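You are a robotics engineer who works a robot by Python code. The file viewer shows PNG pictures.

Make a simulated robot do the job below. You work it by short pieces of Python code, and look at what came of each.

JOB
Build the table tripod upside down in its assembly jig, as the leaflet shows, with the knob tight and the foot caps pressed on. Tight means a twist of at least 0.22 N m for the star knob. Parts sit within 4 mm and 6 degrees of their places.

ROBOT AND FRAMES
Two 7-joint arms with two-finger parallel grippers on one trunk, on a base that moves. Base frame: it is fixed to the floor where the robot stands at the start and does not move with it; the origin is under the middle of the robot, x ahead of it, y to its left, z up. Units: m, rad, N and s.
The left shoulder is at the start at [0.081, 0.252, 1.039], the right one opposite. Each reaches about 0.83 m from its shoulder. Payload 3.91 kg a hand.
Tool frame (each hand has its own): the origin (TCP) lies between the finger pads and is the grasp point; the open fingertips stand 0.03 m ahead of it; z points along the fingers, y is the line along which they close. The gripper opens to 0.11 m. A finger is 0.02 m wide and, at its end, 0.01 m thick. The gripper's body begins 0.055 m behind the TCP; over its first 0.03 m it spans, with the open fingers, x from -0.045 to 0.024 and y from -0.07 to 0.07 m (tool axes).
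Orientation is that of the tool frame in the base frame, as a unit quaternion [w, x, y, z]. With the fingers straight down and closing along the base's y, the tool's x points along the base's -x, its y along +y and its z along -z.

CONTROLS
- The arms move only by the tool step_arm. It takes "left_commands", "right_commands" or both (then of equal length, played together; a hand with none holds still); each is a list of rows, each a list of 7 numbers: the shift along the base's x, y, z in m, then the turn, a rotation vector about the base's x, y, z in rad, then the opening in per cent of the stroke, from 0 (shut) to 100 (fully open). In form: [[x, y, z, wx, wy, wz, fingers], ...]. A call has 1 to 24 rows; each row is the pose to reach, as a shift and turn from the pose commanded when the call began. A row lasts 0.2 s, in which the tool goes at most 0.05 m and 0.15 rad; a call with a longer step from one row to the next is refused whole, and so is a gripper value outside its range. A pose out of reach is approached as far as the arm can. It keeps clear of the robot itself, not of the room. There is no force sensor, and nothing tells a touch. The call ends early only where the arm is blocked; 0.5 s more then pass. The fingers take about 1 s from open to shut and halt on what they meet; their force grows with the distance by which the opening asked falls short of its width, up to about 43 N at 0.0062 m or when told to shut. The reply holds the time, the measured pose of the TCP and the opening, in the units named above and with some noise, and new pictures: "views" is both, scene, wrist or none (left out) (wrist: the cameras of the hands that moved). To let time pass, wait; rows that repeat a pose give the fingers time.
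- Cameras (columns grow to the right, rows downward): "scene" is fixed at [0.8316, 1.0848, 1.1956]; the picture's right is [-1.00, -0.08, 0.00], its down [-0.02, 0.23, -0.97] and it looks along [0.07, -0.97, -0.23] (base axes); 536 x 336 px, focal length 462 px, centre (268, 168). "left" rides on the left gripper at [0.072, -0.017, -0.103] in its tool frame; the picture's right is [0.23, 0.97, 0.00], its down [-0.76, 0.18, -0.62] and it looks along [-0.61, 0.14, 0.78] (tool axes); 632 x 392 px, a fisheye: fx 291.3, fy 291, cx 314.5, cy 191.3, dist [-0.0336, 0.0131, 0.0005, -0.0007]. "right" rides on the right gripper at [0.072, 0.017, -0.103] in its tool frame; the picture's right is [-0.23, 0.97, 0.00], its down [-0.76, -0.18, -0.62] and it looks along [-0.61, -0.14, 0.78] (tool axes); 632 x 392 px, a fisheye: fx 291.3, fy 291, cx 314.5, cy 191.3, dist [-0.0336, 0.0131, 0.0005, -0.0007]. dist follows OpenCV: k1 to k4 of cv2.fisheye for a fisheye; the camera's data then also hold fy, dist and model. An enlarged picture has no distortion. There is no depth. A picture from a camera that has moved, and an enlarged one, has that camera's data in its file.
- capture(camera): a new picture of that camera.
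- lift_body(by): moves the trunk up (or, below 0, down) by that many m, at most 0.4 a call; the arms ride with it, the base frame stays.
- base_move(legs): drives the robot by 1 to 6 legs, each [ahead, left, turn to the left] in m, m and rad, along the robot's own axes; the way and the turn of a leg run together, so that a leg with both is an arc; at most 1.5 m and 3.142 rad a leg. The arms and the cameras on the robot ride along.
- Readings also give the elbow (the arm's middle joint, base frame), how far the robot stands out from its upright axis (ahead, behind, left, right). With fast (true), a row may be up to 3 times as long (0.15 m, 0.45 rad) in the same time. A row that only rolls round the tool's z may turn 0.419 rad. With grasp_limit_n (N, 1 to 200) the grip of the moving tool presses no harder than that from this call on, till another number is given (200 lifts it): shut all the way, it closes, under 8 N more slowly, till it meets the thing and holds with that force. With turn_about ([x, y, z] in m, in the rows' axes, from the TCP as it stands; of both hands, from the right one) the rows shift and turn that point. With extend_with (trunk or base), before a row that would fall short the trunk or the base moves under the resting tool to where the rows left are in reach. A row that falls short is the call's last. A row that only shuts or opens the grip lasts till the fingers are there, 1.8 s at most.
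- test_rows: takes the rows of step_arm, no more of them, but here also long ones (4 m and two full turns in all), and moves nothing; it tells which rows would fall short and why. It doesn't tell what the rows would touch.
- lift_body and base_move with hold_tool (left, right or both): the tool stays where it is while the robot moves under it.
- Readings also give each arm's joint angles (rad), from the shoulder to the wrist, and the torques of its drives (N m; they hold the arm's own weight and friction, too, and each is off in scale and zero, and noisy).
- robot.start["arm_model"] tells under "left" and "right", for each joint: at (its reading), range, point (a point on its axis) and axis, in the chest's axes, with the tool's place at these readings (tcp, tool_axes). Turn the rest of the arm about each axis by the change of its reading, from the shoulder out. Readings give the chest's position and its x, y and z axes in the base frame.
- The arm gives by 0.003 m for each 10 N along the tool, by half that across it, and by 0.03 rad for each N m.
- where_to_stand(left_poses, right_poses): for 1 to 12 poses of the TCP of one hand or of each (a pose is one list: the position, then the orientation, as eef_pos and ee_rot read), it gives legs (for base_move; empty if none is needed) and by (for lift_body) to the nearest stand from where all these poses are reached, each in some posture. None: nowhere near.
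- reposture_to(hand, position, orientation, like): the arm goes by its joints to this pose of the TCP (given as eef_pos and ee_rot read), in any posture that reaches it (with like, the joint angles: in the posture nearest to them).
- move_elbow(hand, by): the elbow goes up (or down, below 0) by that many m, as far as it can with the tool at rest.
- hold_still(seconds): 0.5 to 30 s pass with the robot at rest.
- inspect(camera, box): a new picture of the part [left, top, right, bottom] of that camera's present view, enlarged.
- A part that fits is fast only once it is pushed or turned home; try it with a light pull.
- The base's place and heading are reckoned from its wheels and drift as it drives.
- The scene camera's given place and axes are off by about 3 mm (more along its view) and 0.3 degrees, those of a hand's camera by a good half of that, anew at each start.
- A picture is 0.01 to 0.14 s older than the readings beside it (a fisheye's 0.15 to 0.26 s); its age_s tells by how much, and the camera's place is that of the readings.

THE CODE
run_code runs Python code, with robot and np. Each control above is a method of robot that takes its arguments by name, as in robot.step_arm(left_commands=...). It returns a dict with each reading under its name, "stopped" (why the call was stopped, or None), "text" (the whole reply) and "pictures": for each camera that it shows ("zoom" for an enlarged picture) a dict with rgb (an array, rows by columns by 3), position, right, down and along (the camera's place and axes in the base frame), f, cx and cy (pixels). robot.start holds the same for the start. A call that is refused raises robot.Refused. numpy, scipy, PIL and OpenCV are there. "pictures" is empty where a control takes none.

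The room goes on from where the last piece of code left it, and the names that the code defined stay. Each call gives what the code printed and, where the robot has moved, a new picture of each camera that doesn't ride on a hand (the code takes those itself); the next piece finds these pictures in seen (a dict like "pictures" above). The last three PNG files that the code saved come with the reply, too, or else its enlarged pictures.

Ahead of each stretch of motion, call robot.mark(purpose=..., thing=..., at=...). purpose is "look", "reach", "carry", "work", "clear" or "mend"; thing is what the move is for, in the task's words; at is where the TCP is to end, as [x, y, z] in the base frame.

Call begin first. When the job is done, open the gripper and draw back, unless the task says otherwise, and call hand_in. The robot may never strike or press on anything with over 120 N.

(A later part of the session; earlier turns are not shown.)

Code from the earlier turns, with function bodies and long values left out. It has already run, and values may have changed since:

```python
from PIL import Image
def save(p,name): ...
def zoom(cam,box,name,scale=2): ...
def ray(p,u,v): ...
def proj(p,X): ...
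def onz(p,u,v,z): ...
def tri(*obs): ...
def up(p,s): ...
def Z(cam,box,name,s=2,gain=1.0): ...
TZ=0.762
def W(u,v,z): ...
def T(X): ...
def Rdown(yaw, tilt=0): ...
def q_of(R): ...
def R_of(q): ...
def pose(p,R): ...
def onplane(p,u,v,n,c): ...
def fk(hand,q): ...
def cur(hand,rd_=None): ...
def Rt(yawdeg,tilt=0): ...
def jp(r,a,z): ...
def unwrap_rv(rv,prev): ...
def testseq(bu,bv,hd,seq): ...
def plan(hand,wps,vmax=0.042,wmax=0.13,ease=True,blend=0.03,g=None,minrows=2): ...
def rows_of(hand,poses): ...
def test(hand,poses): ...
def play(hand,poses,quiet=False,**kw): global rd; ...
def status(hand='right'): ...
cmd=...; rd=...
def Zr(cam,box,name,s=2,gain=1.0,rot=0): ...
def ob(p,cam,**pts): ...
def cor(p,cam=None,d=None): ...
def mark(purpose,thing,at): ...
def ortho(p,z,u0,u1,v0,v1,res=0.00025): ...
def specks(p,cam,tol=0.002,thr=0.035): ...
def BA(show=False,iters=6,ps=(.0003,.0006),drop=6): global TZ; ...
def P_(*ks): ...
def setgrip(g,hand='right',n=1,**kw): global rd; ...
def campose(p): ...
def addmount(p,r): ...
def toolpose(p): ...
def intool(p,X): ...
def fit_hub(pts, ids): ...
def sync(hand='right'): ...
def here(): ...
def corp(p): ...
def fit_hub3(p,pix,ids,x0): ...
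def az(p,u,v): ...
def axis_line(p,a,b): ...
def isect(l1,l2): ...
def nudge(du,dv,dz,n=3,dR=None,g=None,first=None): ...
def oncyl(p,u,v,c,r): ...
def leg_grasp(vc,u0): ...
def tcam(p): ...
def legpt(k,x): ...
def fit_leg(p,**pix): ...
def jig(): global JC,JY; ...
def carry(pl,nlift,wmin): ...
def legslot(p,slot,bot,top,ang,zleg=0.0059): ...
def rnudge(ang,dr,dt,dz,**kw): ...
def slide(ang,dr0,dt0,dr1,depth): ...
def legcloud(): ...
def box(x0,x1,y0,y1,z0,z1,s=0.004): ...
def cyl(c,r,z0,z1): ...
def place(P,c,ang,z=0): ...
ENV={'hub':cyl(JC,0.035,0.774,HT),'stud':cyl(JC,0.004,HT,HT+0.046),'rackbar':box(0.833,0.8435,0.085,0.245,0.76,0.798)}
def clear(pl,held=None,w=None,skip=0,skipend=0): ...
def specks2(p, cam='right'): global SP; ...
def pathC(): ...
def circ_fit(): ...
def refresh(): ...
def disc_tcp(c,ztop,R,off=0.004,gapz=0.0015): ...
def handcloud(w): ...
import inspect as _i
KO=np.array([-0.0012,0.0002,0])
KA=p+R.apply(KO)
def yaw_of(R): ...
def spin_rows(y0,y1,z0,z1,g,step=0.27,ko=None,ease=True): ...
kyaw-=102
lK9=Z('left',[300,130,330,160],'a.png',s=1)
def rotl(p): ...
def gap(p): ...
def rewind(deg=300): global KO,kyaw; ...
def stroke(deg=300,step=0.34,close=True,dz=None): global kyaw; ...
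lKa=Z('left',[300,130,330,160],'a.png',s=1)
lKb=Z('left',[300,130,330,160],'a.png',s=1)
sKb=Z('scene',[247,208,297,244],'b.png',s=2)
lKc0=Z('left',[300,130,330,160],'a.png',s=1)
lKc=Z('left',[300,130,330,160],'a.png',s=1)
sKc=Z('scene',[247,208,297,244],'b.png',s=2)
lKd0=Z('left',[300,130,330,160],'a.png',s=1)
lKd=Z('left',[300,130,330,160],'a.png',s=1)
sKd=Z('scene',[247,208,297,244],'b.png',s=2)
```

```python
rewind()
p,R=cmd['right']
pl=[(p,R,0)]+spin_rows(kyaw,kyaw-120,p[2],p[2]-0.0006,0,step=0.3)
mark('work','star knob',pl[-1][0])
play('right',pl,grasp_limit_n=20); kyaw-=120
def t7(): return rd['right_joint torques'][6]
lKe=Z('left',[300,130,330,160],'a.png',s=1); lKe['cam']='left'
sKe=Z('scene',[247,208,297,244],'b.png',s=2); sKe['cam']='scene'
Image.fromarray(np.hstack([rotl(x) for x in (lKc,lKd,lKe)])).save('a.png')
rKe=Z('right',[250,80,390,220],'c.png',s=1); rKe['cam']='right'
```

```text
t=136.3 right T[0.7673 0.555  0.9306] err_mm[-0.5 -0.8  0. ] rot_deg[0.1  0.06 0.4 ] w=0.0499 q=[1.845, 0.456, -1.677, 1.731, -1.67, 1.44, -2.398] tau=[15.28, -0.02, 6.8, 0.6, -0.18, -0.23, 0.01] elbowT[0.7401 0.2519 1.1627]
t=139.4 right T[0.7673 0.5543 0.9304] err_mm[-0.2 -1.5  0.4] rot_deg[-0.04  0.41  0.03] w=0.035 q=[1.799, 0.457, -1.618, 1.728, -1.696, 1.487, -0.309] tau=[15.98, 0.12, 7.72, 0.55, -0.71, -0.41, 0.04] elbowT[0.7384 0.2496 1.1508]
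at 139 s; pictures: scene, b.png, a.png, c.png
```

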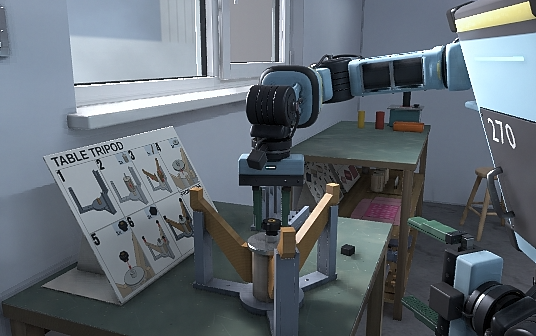

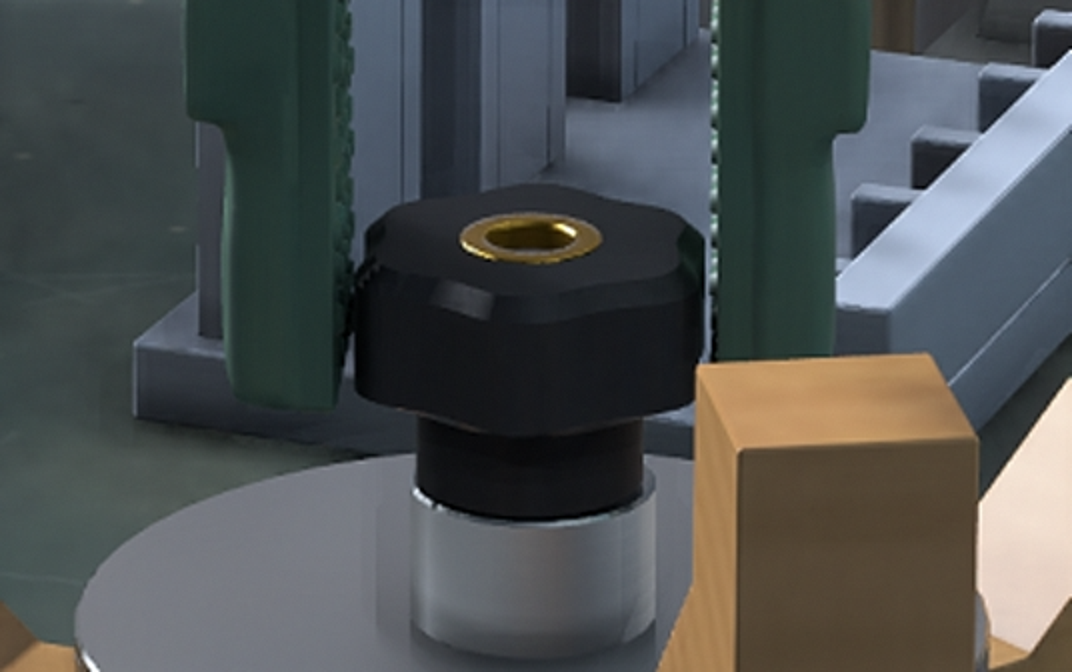

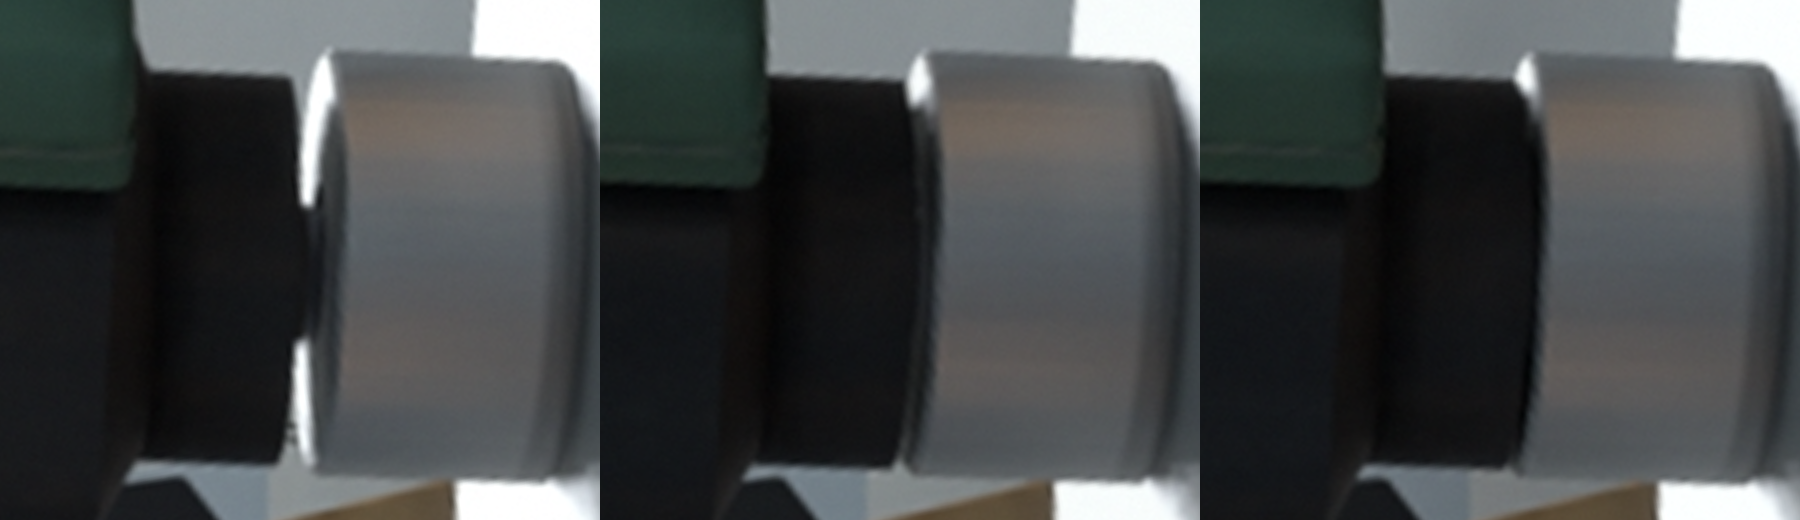

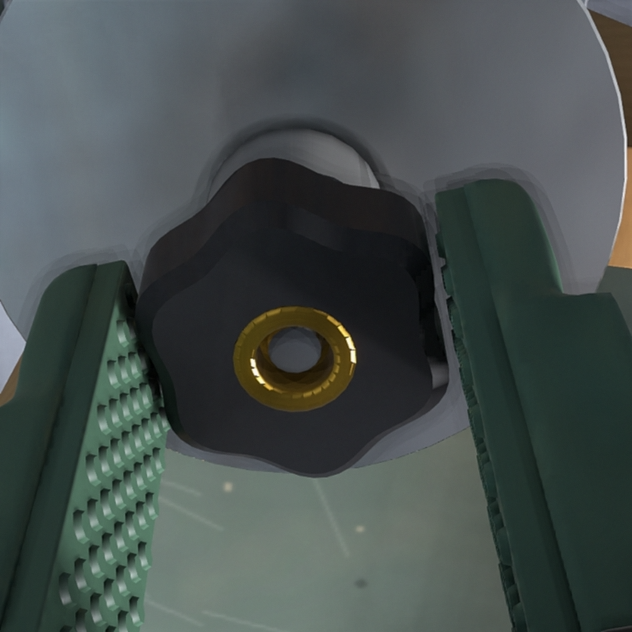

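```python
def kstep(deg,n=2):
    global kyaw
    p,R=cmd['right']; out=[]
    for k in range(1,n+1):
        Rk=Rt(kyaw-deg*k/n); pk=KA-Rk.apply(KO); pk[2]=p[2]-0.00125*deg/360*k/n; out.append((pk,Rk,0))
    ok=play('right',out); kyaw-=deg; return ok
mark('work','star knob',cmd['right'][0])
while kyaw>-232:
    if not kstep(20): break
    if t7()>0.17 or rd['right_gripper_width']>0.0357: break
print(kyaw)
lKf=Z('left',[300,130,330,160],'a.png',s=1); lKf['cam']='left'
sKf=Z('scene',[247,208,297,244],'b.png',s=2); sKf['cam']='scene'
Image.fromarray(np.hstack([rotl(x) for x in (lKd,lKe,lKf)])).save('a.png')
rKf=Z('right',[250,80,390,220],'c.png',s=1); rKf['cam']='right'
```

```text
t=140.1 right T[0.7671 0.5543 0.9303] err_mm[-0.4 -1.6  0.4] rot_deg[0.12 0.34 0.18] w=0.035 q=[1.784, 0.461, -1.599, 1.73, -1.709, 1.499, 0.037] tau=[16.27, 0.16, 7.46, 0.49, -0.69, -0.51, 0.06] elbowT[0.7384 0.2483 1.1471]
t=140.8 right T[0.7669 0.5544 0.9303] err_mm[-0.7 -1.6  0.4] rot_deg[0.42 0.22 0.12] w=0.035 q=[1.768, 0.461, -1.578, 1.735, -1.724, 1.513, 0.387] tau=[15.72, -0.61, 7.75, 0.72, -0.36, -0.66, 0.02] elbowT[0.7344 0.2469 1.1383]
t=141.5 right T[0.767  0.5546 0.9303] err_mm[-0.5 -1.5  0.5] rot_deg[0.33 0.34 0.26] w=0.035 q=[1.751, 0.461, -1.557, 1.731, -1.737, 1.527, 0.73] tau=[15.49, -0.73, 7.52, 0.45, -0.6, -0.42, 0.1] elbowT[0.7364 0.2507 1.1365]
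t=142.2 right T[0.767  0.5548 0.9302] err_mm[-0.6 -1.3  0.5] rot_deg[0.28 0.24 0.32] w=0.035 q=[1.744, 0.461, -1.553, 1.73, -1.742, 1.529, 1.077] tau=[15.65, -0.32, 7.6, 0.82, -0.6, -0.46, -0.01] elbowT[0.7397 0.2469 1.1376]
t=142.9 right T[0.767  0.5548 0.9302] err_mm[-0.7 -1.4  0.6] rot_deg[0.45 0.1  0.24] w=0.035 q=[1.724, 0.461, -1.529, 1.731, -1.756, 1.545, 1.422] tau=[16.11, 1.13, 6.86, 0.62, -0.68, 0.0, 0.03] elbowT[0.7378 0.2471 1.1333]
t=143.6 right T[0.7684 0.5553 0.9301] err_mm[ 0.6 -0.8  0.5] rot_deg[0.11 0.   0.23] w=0.035 q=[1.707, 0.457, -1.506, 1.73, -1.772, 1.566, 1.772] tau=[15.59, 0.64, 7.17, 0.62, -0.64, 0.05, 0.11] elbowT[0.7337 0.249  1.1267]
t=144.3 right T[0.7685 0.5552 0.9301] err_mm[ 0.7 -0.9  0.6] rot_deg[0.24 0.08 0.37] w=0.035 q=[1.703, 0.457, -1.499, 1.73, -1.775, 1.571, 2.117] tau=[15.95, 0.57, 6.68, 0.61, -0.62, -0.15, -0.02] elbowT[0.7336 0.2471 1.1266]
t=145.0 right T[0.7684 0.5555 0.93  ] err_mm[ 0.5 -0.5  0.6] rot_deg[-0.07 -0.22  0.24] w=0.035 q=[1.682, 0.454, -1.473, 1.73, -1.792, 1.593, 2.464] tau=[15.04, 0.81, 6.4, 0.78, -0.53, -0.47, 0.02] elbowT[0.7339 0.2487 1.1193]
-232.5
at 145 s; pictures: scene, b.png, a.png, c.png
```

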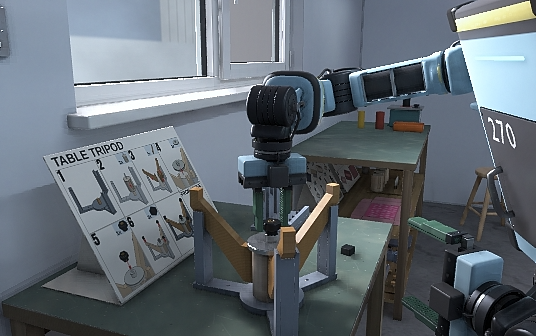

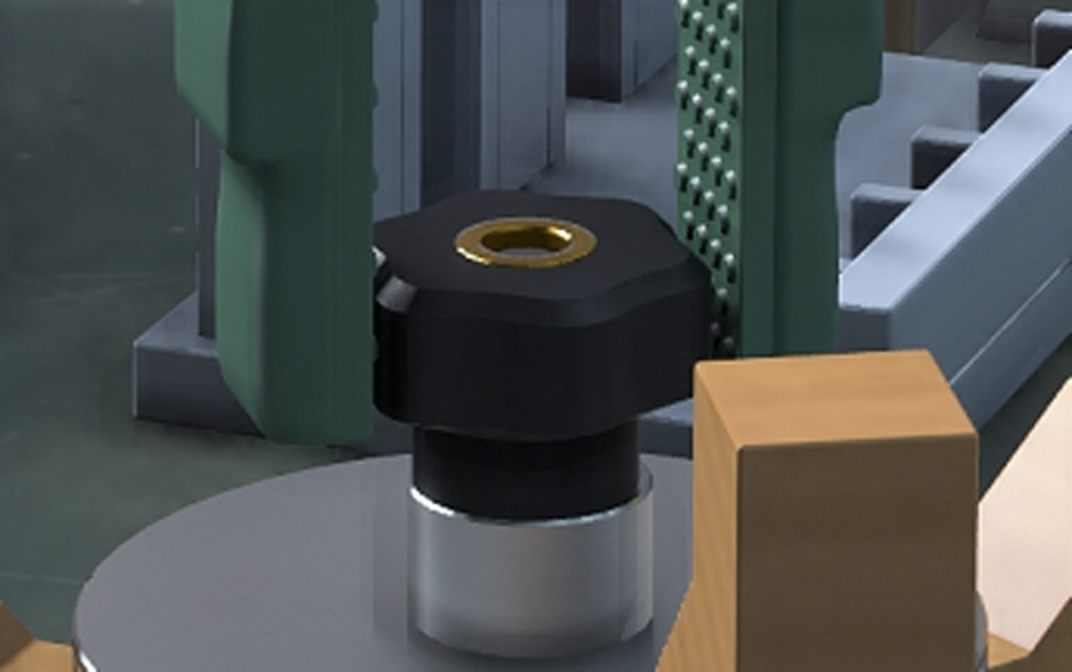

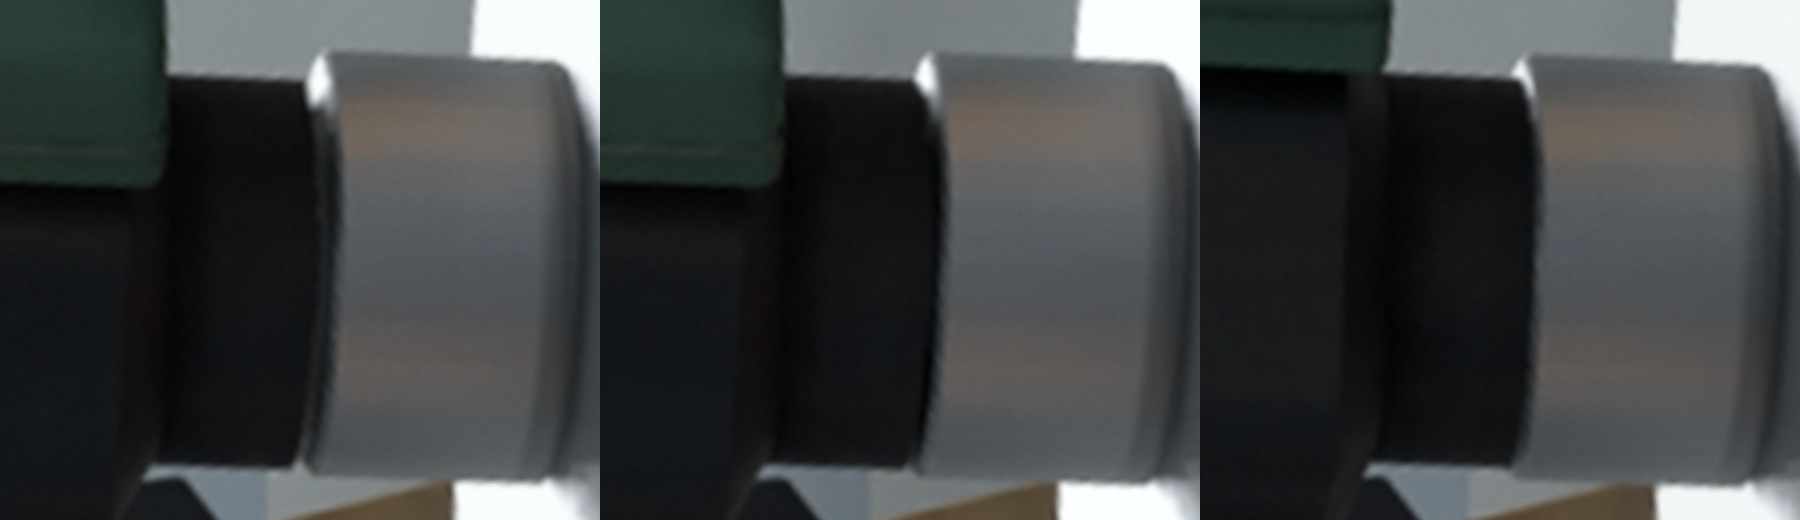

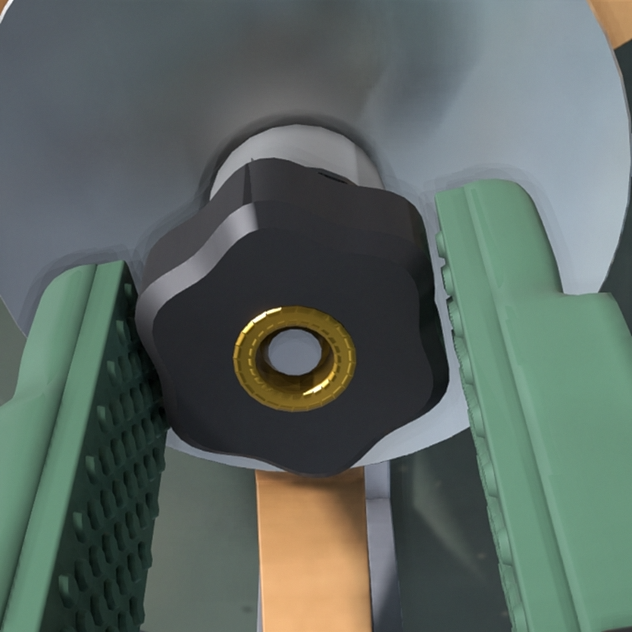

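```python
mark('work','star knob',cmd['right'][0])
kstep(20)
sKg=Z('scene',[247,208,297,244],'b.png',s=2); sKg['cam']='scene'
lKg=Z('left',[300,130,330,160],'a.png',s=1); lKg['cam']='left'
```

```text
t=145.9 right T[0.7686 0.5553 0.9299] err_mm[ 0.7 -0.6  0.5] rot_deg[ 0.05 -0.15 -0.05] w=0.035 q=[1.66, 0.452, -1.443, 1.73, -1.812, 1.614, 2.813] tau=[15.25, 0.71, 6.1, 0.49, -0.69, 0.48, 0.12] elbowT[0.7339 0.2483 1.115 ]
at 146 s; pictures: scene, b.png, a.png
```

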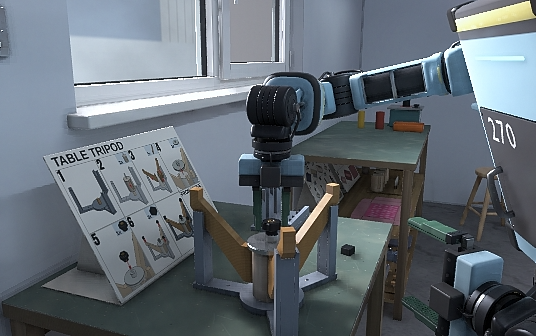

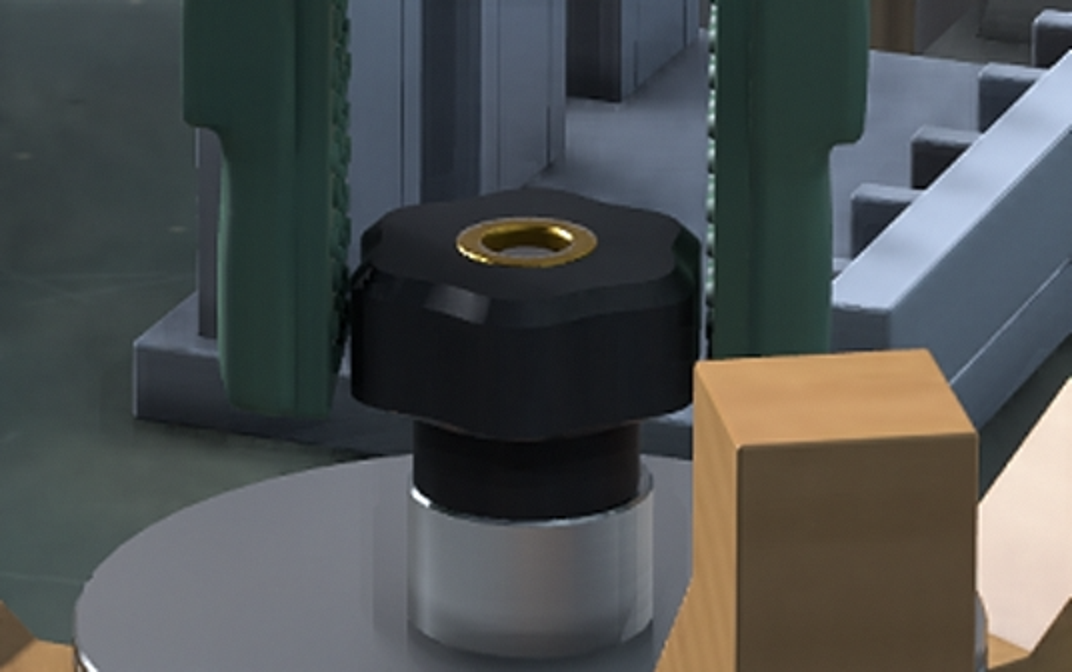

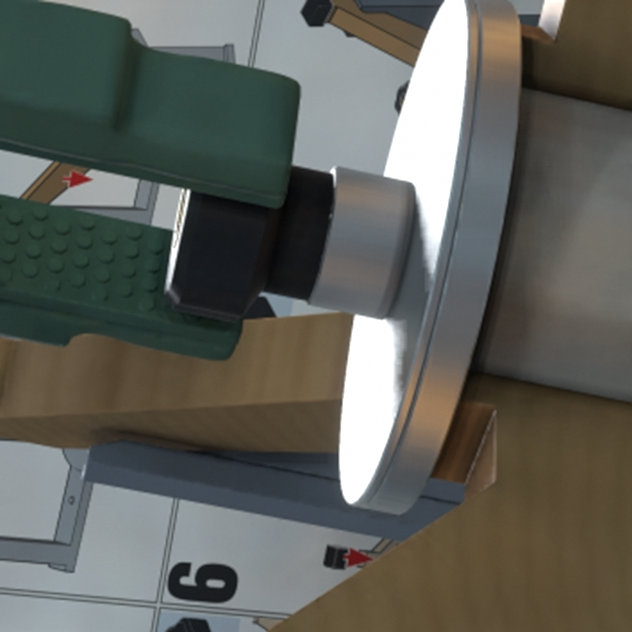

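```python
rewind(240)
lKh=Z('left',[300,130,330,160],'a.png',s=1); lKh['cam']='left'
mark('work','star knob',cmd['right'][0])
p,R=cmd['right']
out=[(p,R,0)]
for k in (1,2):
    Rk=Rt(kyaw-10*k); pk=KA-Rk.apply(KO); pk[2]=p[2]; out.append((pk,Rk,0))
play('right',out); kyaw-=20
while kyaw>-232 and not(t7()>0.19 or rd['right_gripper_width']>0.0357):
    if not kstep(15): break
print(kyaw)
lKi=Z('left',[300,130,330,160],'a.png',s=1); lKi['cam']='left'
sKi=Z('scene',[247,208,297,244],'b.png',s=2); sKi['cam']='scene'
rKi=Z('right',[250,80,390,220],'c.png',s=1); rKi['cam']='right'
```

```text
t=149.1 right T[0.7692 0.5553 0.9283] err_mm[ 1.5 -0.4 -1.1] rot_deg[-0.12  0.11  0.59] w=0.049 q=[1.829, 0.456, -1.662, 1.726, -1.679, 1.454, -1.361] tau=[15.49, 0.26, 6.69, 1.02, -0.23, -0.23, -0.01] elbowT[0.7384 0.2543 1.1596]
t=151.0 right T[0.769  0.5557 0.9281] err_mm[ 1.4 -0.1 -1.3] rot_deg[-0.2   0.26  0.63] w=0.0348 q=[1.815, 0.456, -1.644, 1.726, -1.689, 1.468, -1.012] tau=[15.29, -0.22, 6.44, 0.58, -0.1, -0.13, 0.25] elbowT[0.7368 0.251  1.1558]
-32.5
at 151 s; pictures: scene, a.png, b.png, c.png
```

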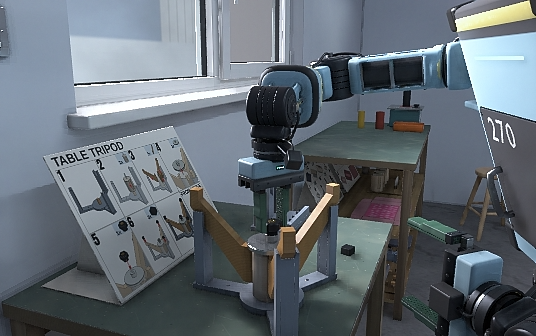

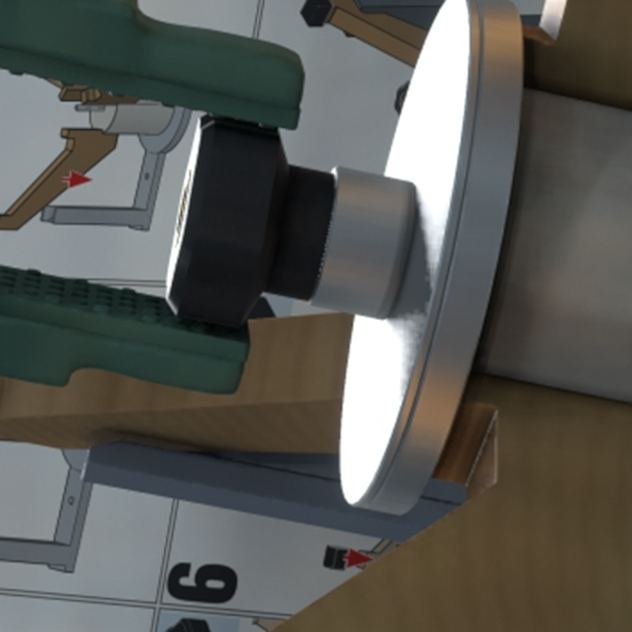

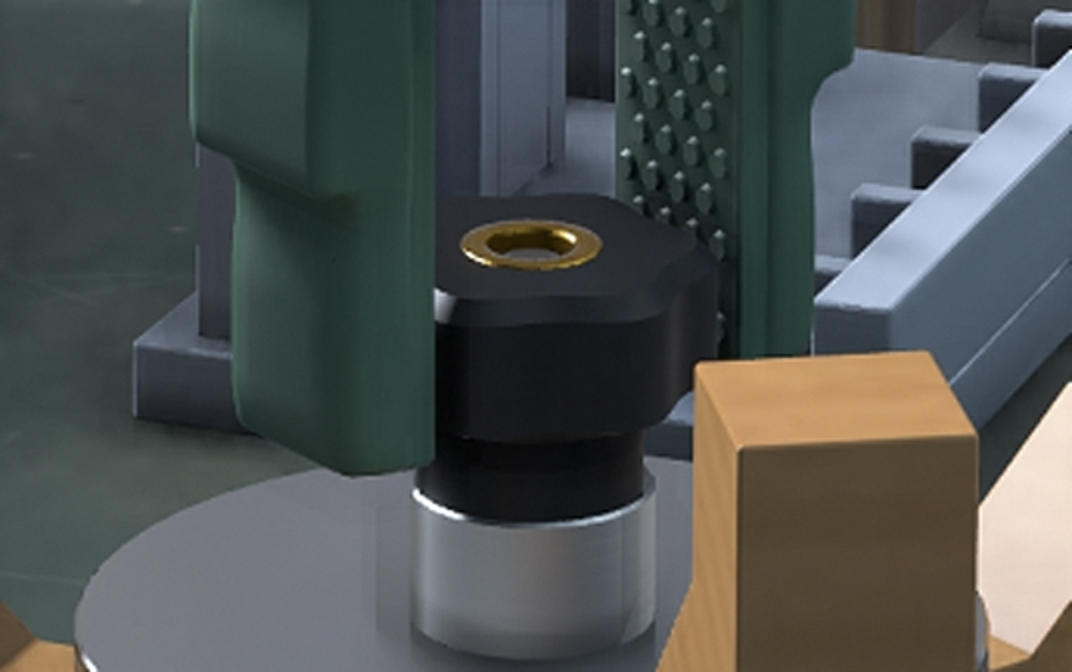

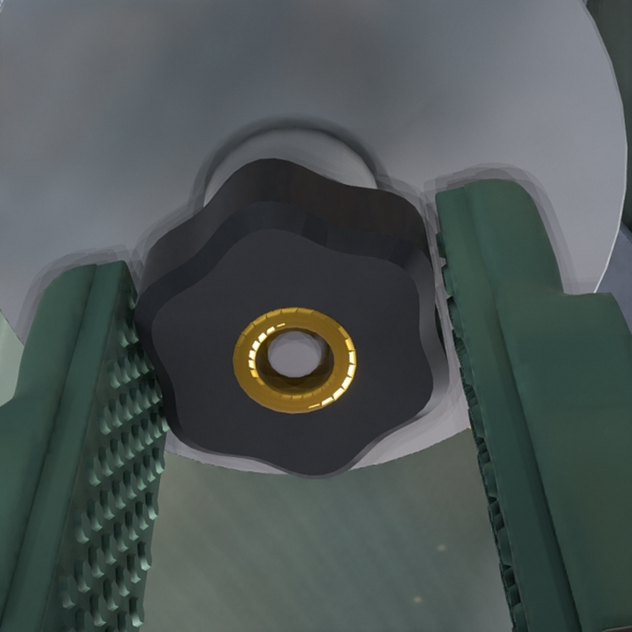

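```python
r_=robot.capture(camera='scene'); print([k for k in r_], r_.get('right_joint torques'))
mark('work','star knob',cmd['right'][0])
kstep(10)
rKj=Z('right',[250,80,390,220],'c.png',s=1); rKj['cam']='right'
print([robot.capture(camera='scene').get('right_joint torques',[0]*7)[6] for _ in range(4)])
```

```text
['stopped', 'text', 'taken', 'pictures'] None
t=151.8 right T[0.7688 0.5555 0.9281] err_mm[ 1.3 -0.2 -1.2] rot_deg[-0.09  0.14  0.58] w=0.0348 q=[1.808, 0.456, -1.635, 1.726, -1.695, 1.473, -0.84] tau=[15.75, -0.04, 6.78, 0.48, -0.12, -0.11, 0.24] elbowT[0.7377 0.2499 1.1548]
[0, 0, 0, 0]
at 152 s; pictures: scene, c.png
```

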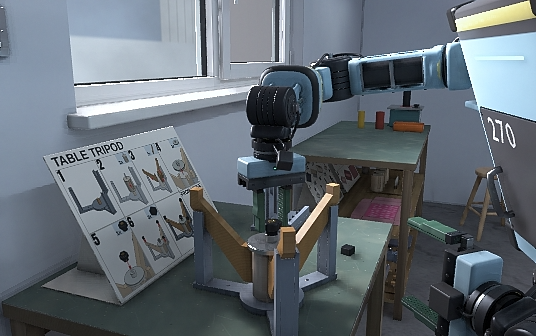

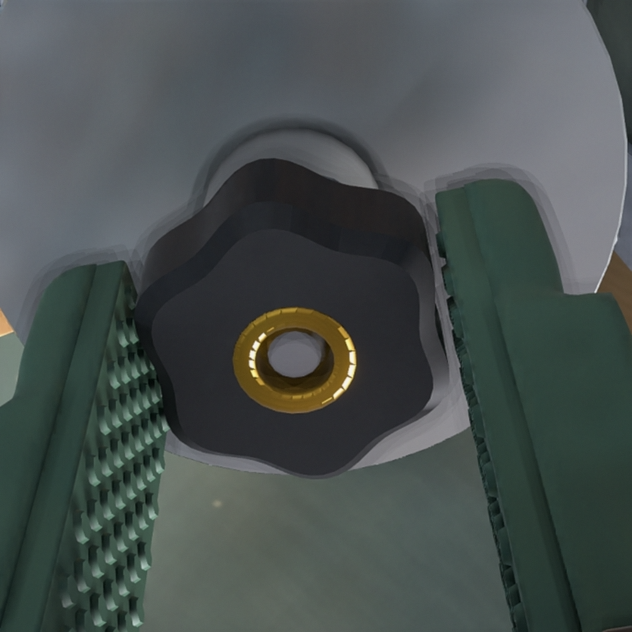

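```python
mark('work','star knob',cmd['right'][0])
for i in range(5):
    if not kstep(12): break
    if t7()>0.43 or rd['right_gripper_width']>0.0357: break
print(kyaw)
lKk=Z('left',[300,130,330,160],'a.png',s=1); lKk['cam']='left'
sKk=Z('scene',[180,170,350,336],'b.png',s=2); sKk['cam']='scene'
rKk=Z('right',[250,80,390,220],'c.png',s=1); rKk['cam']='right'
```

```text
t=152.5 right T[0.7688 0.5554 0.928 ] err_mm[ 1.2 -0.4 -1.3] rot_deg[-0.18  0.18  0.68] w=0.0348 q=[1.799, 0.457, -1.625, 1.728, -1.7, 1.482, -0.634] tau=[15.44, 0.16, 6.8, 0.54, -0.3, -0.18, 0.42] elbowT[0.7359 0.2464 1.1496]
t=153.3 right T[0.7688 0.5551 0.928 ] err_mm[ 1.2 -0.8 -1.2] rot_deg[-0.01  0.26  0.27] w=0.0351 q=[1.789, 0.459, -1.613, 1.726, -1.707, 1.489, -0.421] tau=[15.62, -0.24, 7.68, 0.79, -0.37, -0.39, 0.31] elbowT[0.7394 0.2503 1.1483]
t=154.2 right T[0.7668 0.5548 0.928 ] err_mm[-0.8 -1.1 -1.2] rot_deg[-0.08  0.31  0.36] w=0.034 q=[1.78, 0.457, -1.6, 1.724, -1.712, 1.497, -0.209] tau=[16.71, -0.62, 6.71, -0.1, -0.32, -0.74, 0.16] elbowT[0.74   0.2502 1.1455]
t=155.3 right T[0.7668 0.5546 0.928 ] err_mm[-0.7 -1.3 -1.2] rot_deg[-0.02  0.16  0.05] w=0.0312 q=[1.785, 0.457, -1.609, 1.726, -1.709, 1.492, 0.005] tau=[16.54, -0.32, 7.11, 0.15, -0.61, -0.36, -0.2] elbowT[0.7405 0.2504 1.147 ]
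t=156.1 right T[0.7667 0.5547 0.928 ] err_mm[-0.8 -1.3 -1.1] rot_deg[0.16 0.17 1.05] w=0.0307 q=[1.777, 0.459, -1.597, 1.728, -1.717, 1.499, 0.199] tau=[15.76, 0.46, 7.41, 0.5, -0.46, -0.52, 0.5] elbowT[0.7392 0.2497 1.1444]
-102.5
at 156 s; pictures: scene, a.png, b.png, c.png
```

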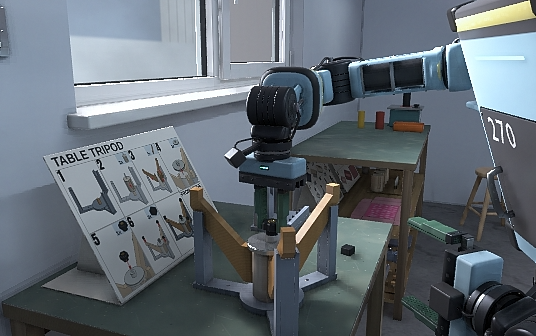

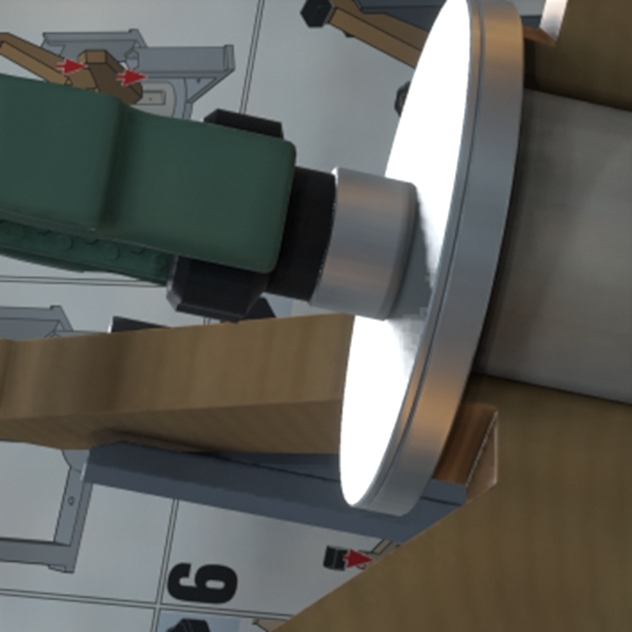

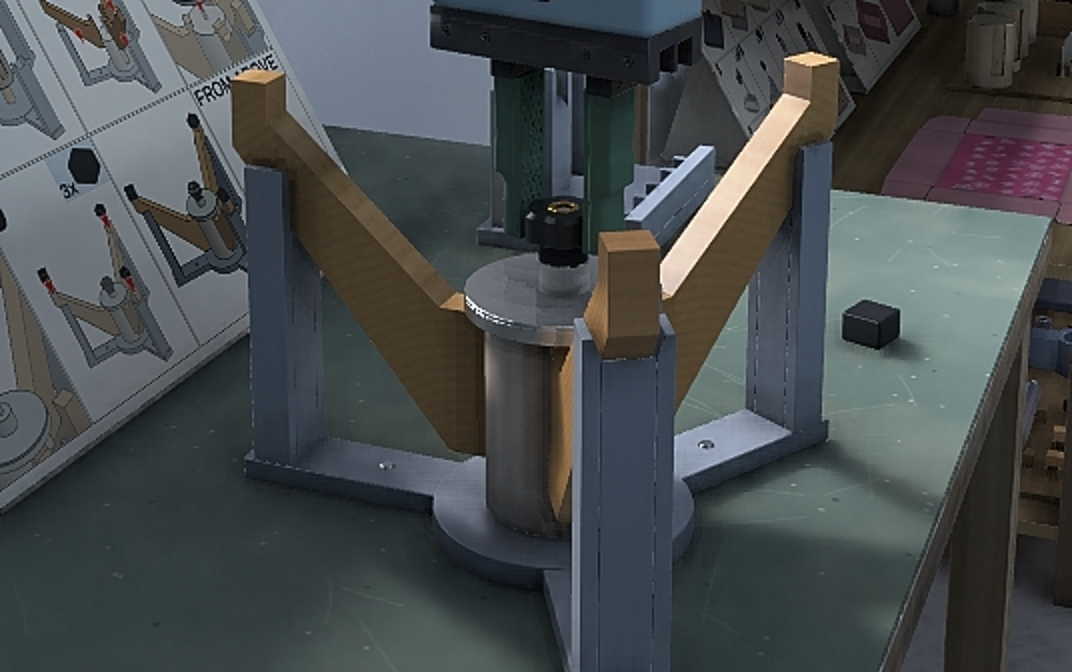

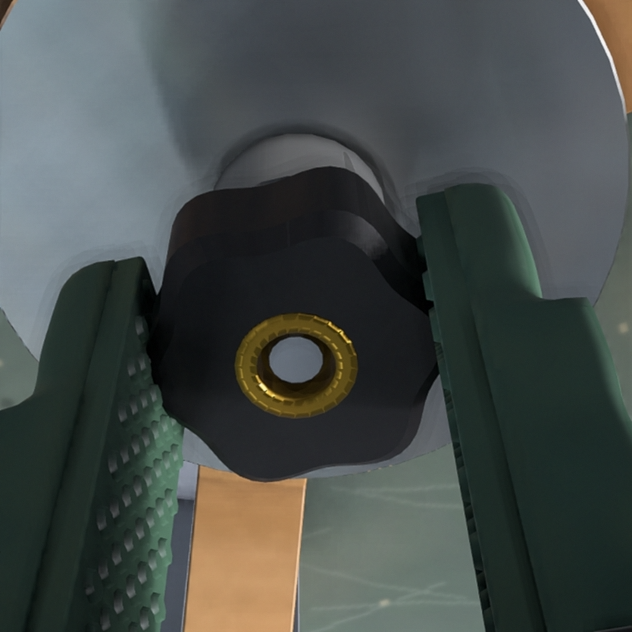

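```python
for n in ['rB5','rA1','r3b','r0H','r1H','s0C']:
    p=globals()[n]; print(n,p['rgb'].shape,p.get('cam'),T(p['position']),p.get('model'),p['f'])
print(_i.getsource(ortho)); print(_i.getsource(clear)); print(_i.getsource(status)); print(list(ENV) if isinstance(ENV,dict) else type(ENV))
ims=[]
for n in ['rB5','rA1','r3b','r0H','r1H']:
    p=globals()[n]
    o=ortho(p,TZ+0.019,0.62,0.88,0.22,0.40,0.0005)
    o=o if isinstance(o,np.ndarray) else np.array(o)
    ims.append(o)
Image.fromarray(np.hstack(ims).astype(np.uint8)).save('a.png')
rN=robot.capture(camera='right')['pictures']['right']; rN['cam']='right'; Image.fromarray(rN['rgb']).resize((1264,784)).save('b.png')
lN=robot.capture(camera='left')['pictures']['left']; lN['cam']='left'; Image.fromarray(lN['rgb']).resize((1264,784)).save('c.png')
```

```text
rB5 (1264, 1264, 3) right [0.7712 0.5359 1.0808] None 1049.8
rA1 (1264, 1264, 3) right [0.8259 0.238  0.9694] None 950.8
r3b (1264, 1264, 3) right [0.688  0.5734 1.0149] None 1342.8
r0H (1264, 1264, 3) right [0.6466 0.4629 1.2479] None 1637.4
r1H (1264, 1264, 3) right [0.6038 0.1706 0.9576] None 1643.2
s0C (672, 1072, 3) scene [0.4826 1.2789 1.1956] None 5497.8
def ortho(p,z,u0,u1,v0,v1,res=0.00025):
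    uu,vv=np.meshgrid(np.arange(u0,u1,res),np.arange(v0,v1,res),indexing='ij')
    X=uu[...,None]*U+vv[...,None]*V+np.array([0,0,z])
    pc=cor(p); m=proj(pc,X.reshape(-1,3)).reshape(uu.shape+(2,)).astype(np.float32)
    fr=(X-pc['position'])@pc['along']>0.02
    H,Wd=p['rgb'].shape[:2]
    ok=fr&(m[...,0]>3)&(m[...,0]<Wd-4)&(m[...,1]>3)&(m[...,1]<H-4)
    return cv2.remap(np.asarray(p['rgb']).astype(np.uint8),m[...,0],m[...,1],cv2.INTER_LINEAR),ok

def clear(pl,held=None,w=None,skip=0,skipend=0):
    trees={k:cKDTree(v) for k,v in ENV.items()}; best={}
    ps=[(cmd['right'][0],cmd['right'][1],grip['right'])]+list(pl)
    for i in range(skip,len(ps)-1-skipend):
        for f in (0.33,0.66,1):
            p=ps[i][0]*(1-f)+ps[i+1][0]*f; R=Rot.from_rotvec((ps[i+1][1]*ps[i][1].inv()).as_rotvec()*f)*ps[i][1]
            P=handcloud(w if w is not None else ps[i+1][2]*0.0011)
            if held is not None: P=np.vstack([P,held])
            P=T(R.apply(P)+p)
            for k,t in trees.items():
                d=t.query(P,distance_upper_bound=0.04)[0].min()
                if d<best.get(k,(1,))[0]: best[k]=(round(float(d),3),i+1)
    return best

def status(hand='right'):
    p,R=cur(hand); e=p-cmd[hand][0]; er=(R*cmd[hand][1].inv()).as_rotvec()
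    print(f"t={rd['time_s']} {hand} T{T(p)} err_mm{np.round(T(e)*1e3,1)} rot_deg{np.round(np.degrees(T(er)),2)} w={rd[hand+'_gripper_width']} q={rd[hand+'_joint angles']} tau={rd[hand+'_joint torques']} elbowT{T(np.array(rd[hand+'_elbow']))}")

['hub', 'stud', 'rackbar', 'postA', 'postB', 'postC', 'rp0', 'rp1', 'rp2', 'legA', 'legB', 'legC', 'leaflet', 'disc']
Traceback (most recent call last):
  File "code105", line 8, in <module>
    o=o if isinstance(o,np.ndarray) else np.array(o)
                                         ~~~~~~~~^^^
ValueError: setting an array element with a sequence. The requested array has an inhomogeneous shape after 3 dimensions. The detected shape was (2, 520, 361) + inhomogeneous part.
at 156 s; pictures: none, as the robot has not moved
```

```python
ims=[]
for n in ['rB5','rA1','r3b','r0H','r1H']:
    p=globals()[n]
    o,ok=ortho(p,TZ+0.019,0.62,0.88,0.22,0.40,0.0005)
    ims.append((255*((o*ok[...,None])/255.)**0.7))
Image.fromarray(np.hstack(ims).astype(np.uint8)).save('a.png')
rN=robot.capture(camera='right')['pictures']['right']; rN['cam']='right'; Image.fromarray(rN['rgb']).resize((1264,784)).save('b.png')
lN=robot.capture(camera='left')['pictures']['left']; lN['cam']='left'; Image.fromarray(lN['rgb']).resize((1264,784)).save('c.png')
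```

```text
at 156 s; pictures: a.png, b.png, c.png
```

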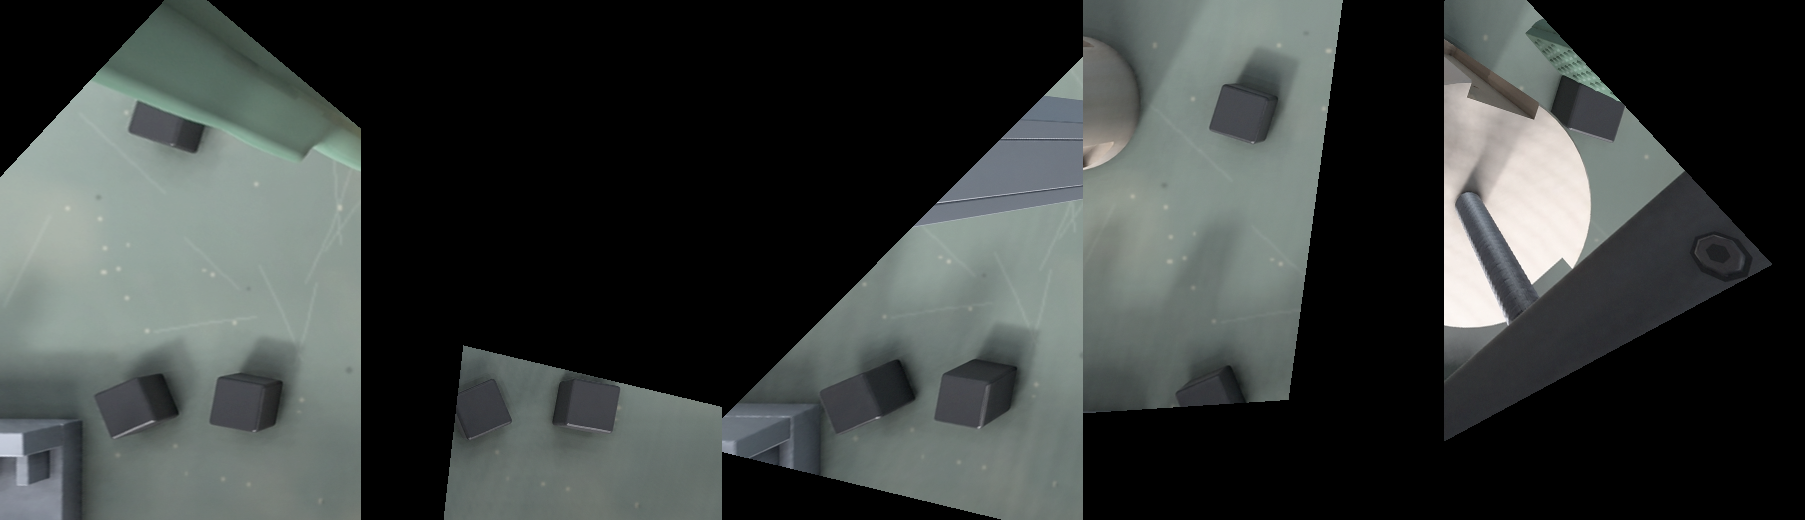

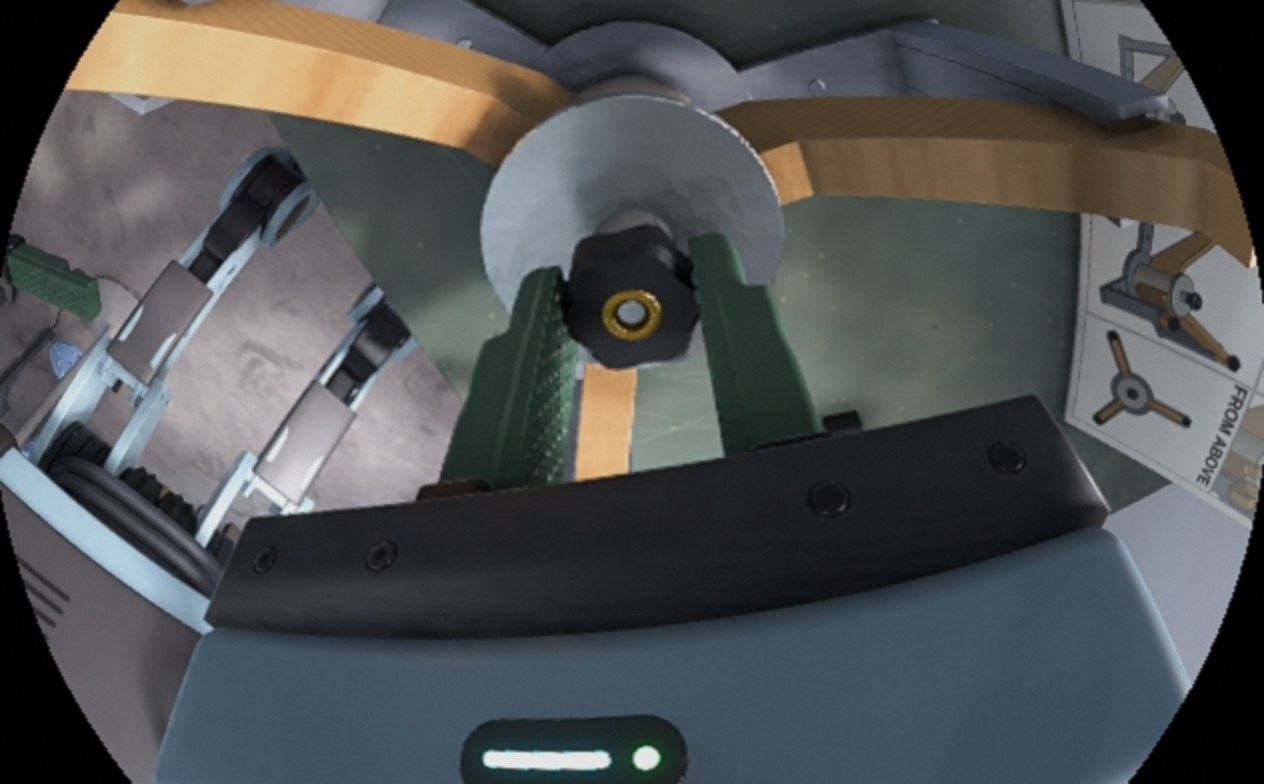

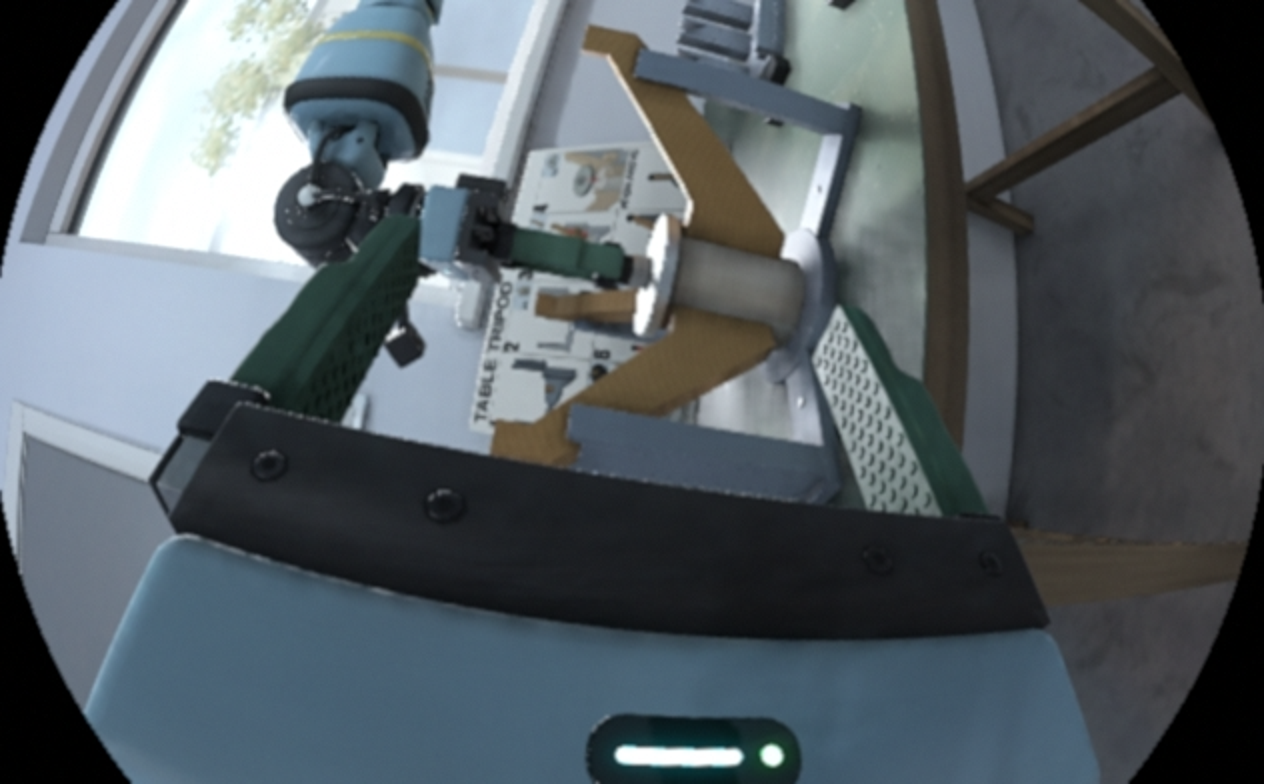

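```python
def otile(p,z,c,h=0.022,res=0.0001,g=0.55):
    o,ok=ortho(p,z,c[0]-h,c[0]+h-1e-9,c[1]-h,c[1]+h-1e-9,res)
    o=(255*((o*ok[...,None])/255.)**g).astype(np.uint8).copy()
    n=o.shape[0]
    for k in range(-2,3):
        x=int(n/2+k*0.01/res)
        if 0<=x<n:
            o[x,::8]=(255,0,0); o[::8,x]=(255,0,0)
    return o
zc=TZ+0.018
row1=np.hstack([otile(globals()[n],zc,(0.822,0.338)) for n in ('rB5','rA1','r3b')])
row2=np.hstack([otile(globals()[n],zc,(0.822,0.281)) for n in ('rB5','rA1','r3b')])
row3=np.hstack([otile(globals()[n],zc,(0.676,0.296)) for n in ('rB5','r0H','r1H')])
Image.fromarray(np.vstack([row1,row2,row3])).save('a.png')
sC=Z('scene',[330,235,366,262],'b.png',s=2,gain=1.6); sC['cam']='scene'
```

```text
at 156 s; pictures: a.png, b.png
```

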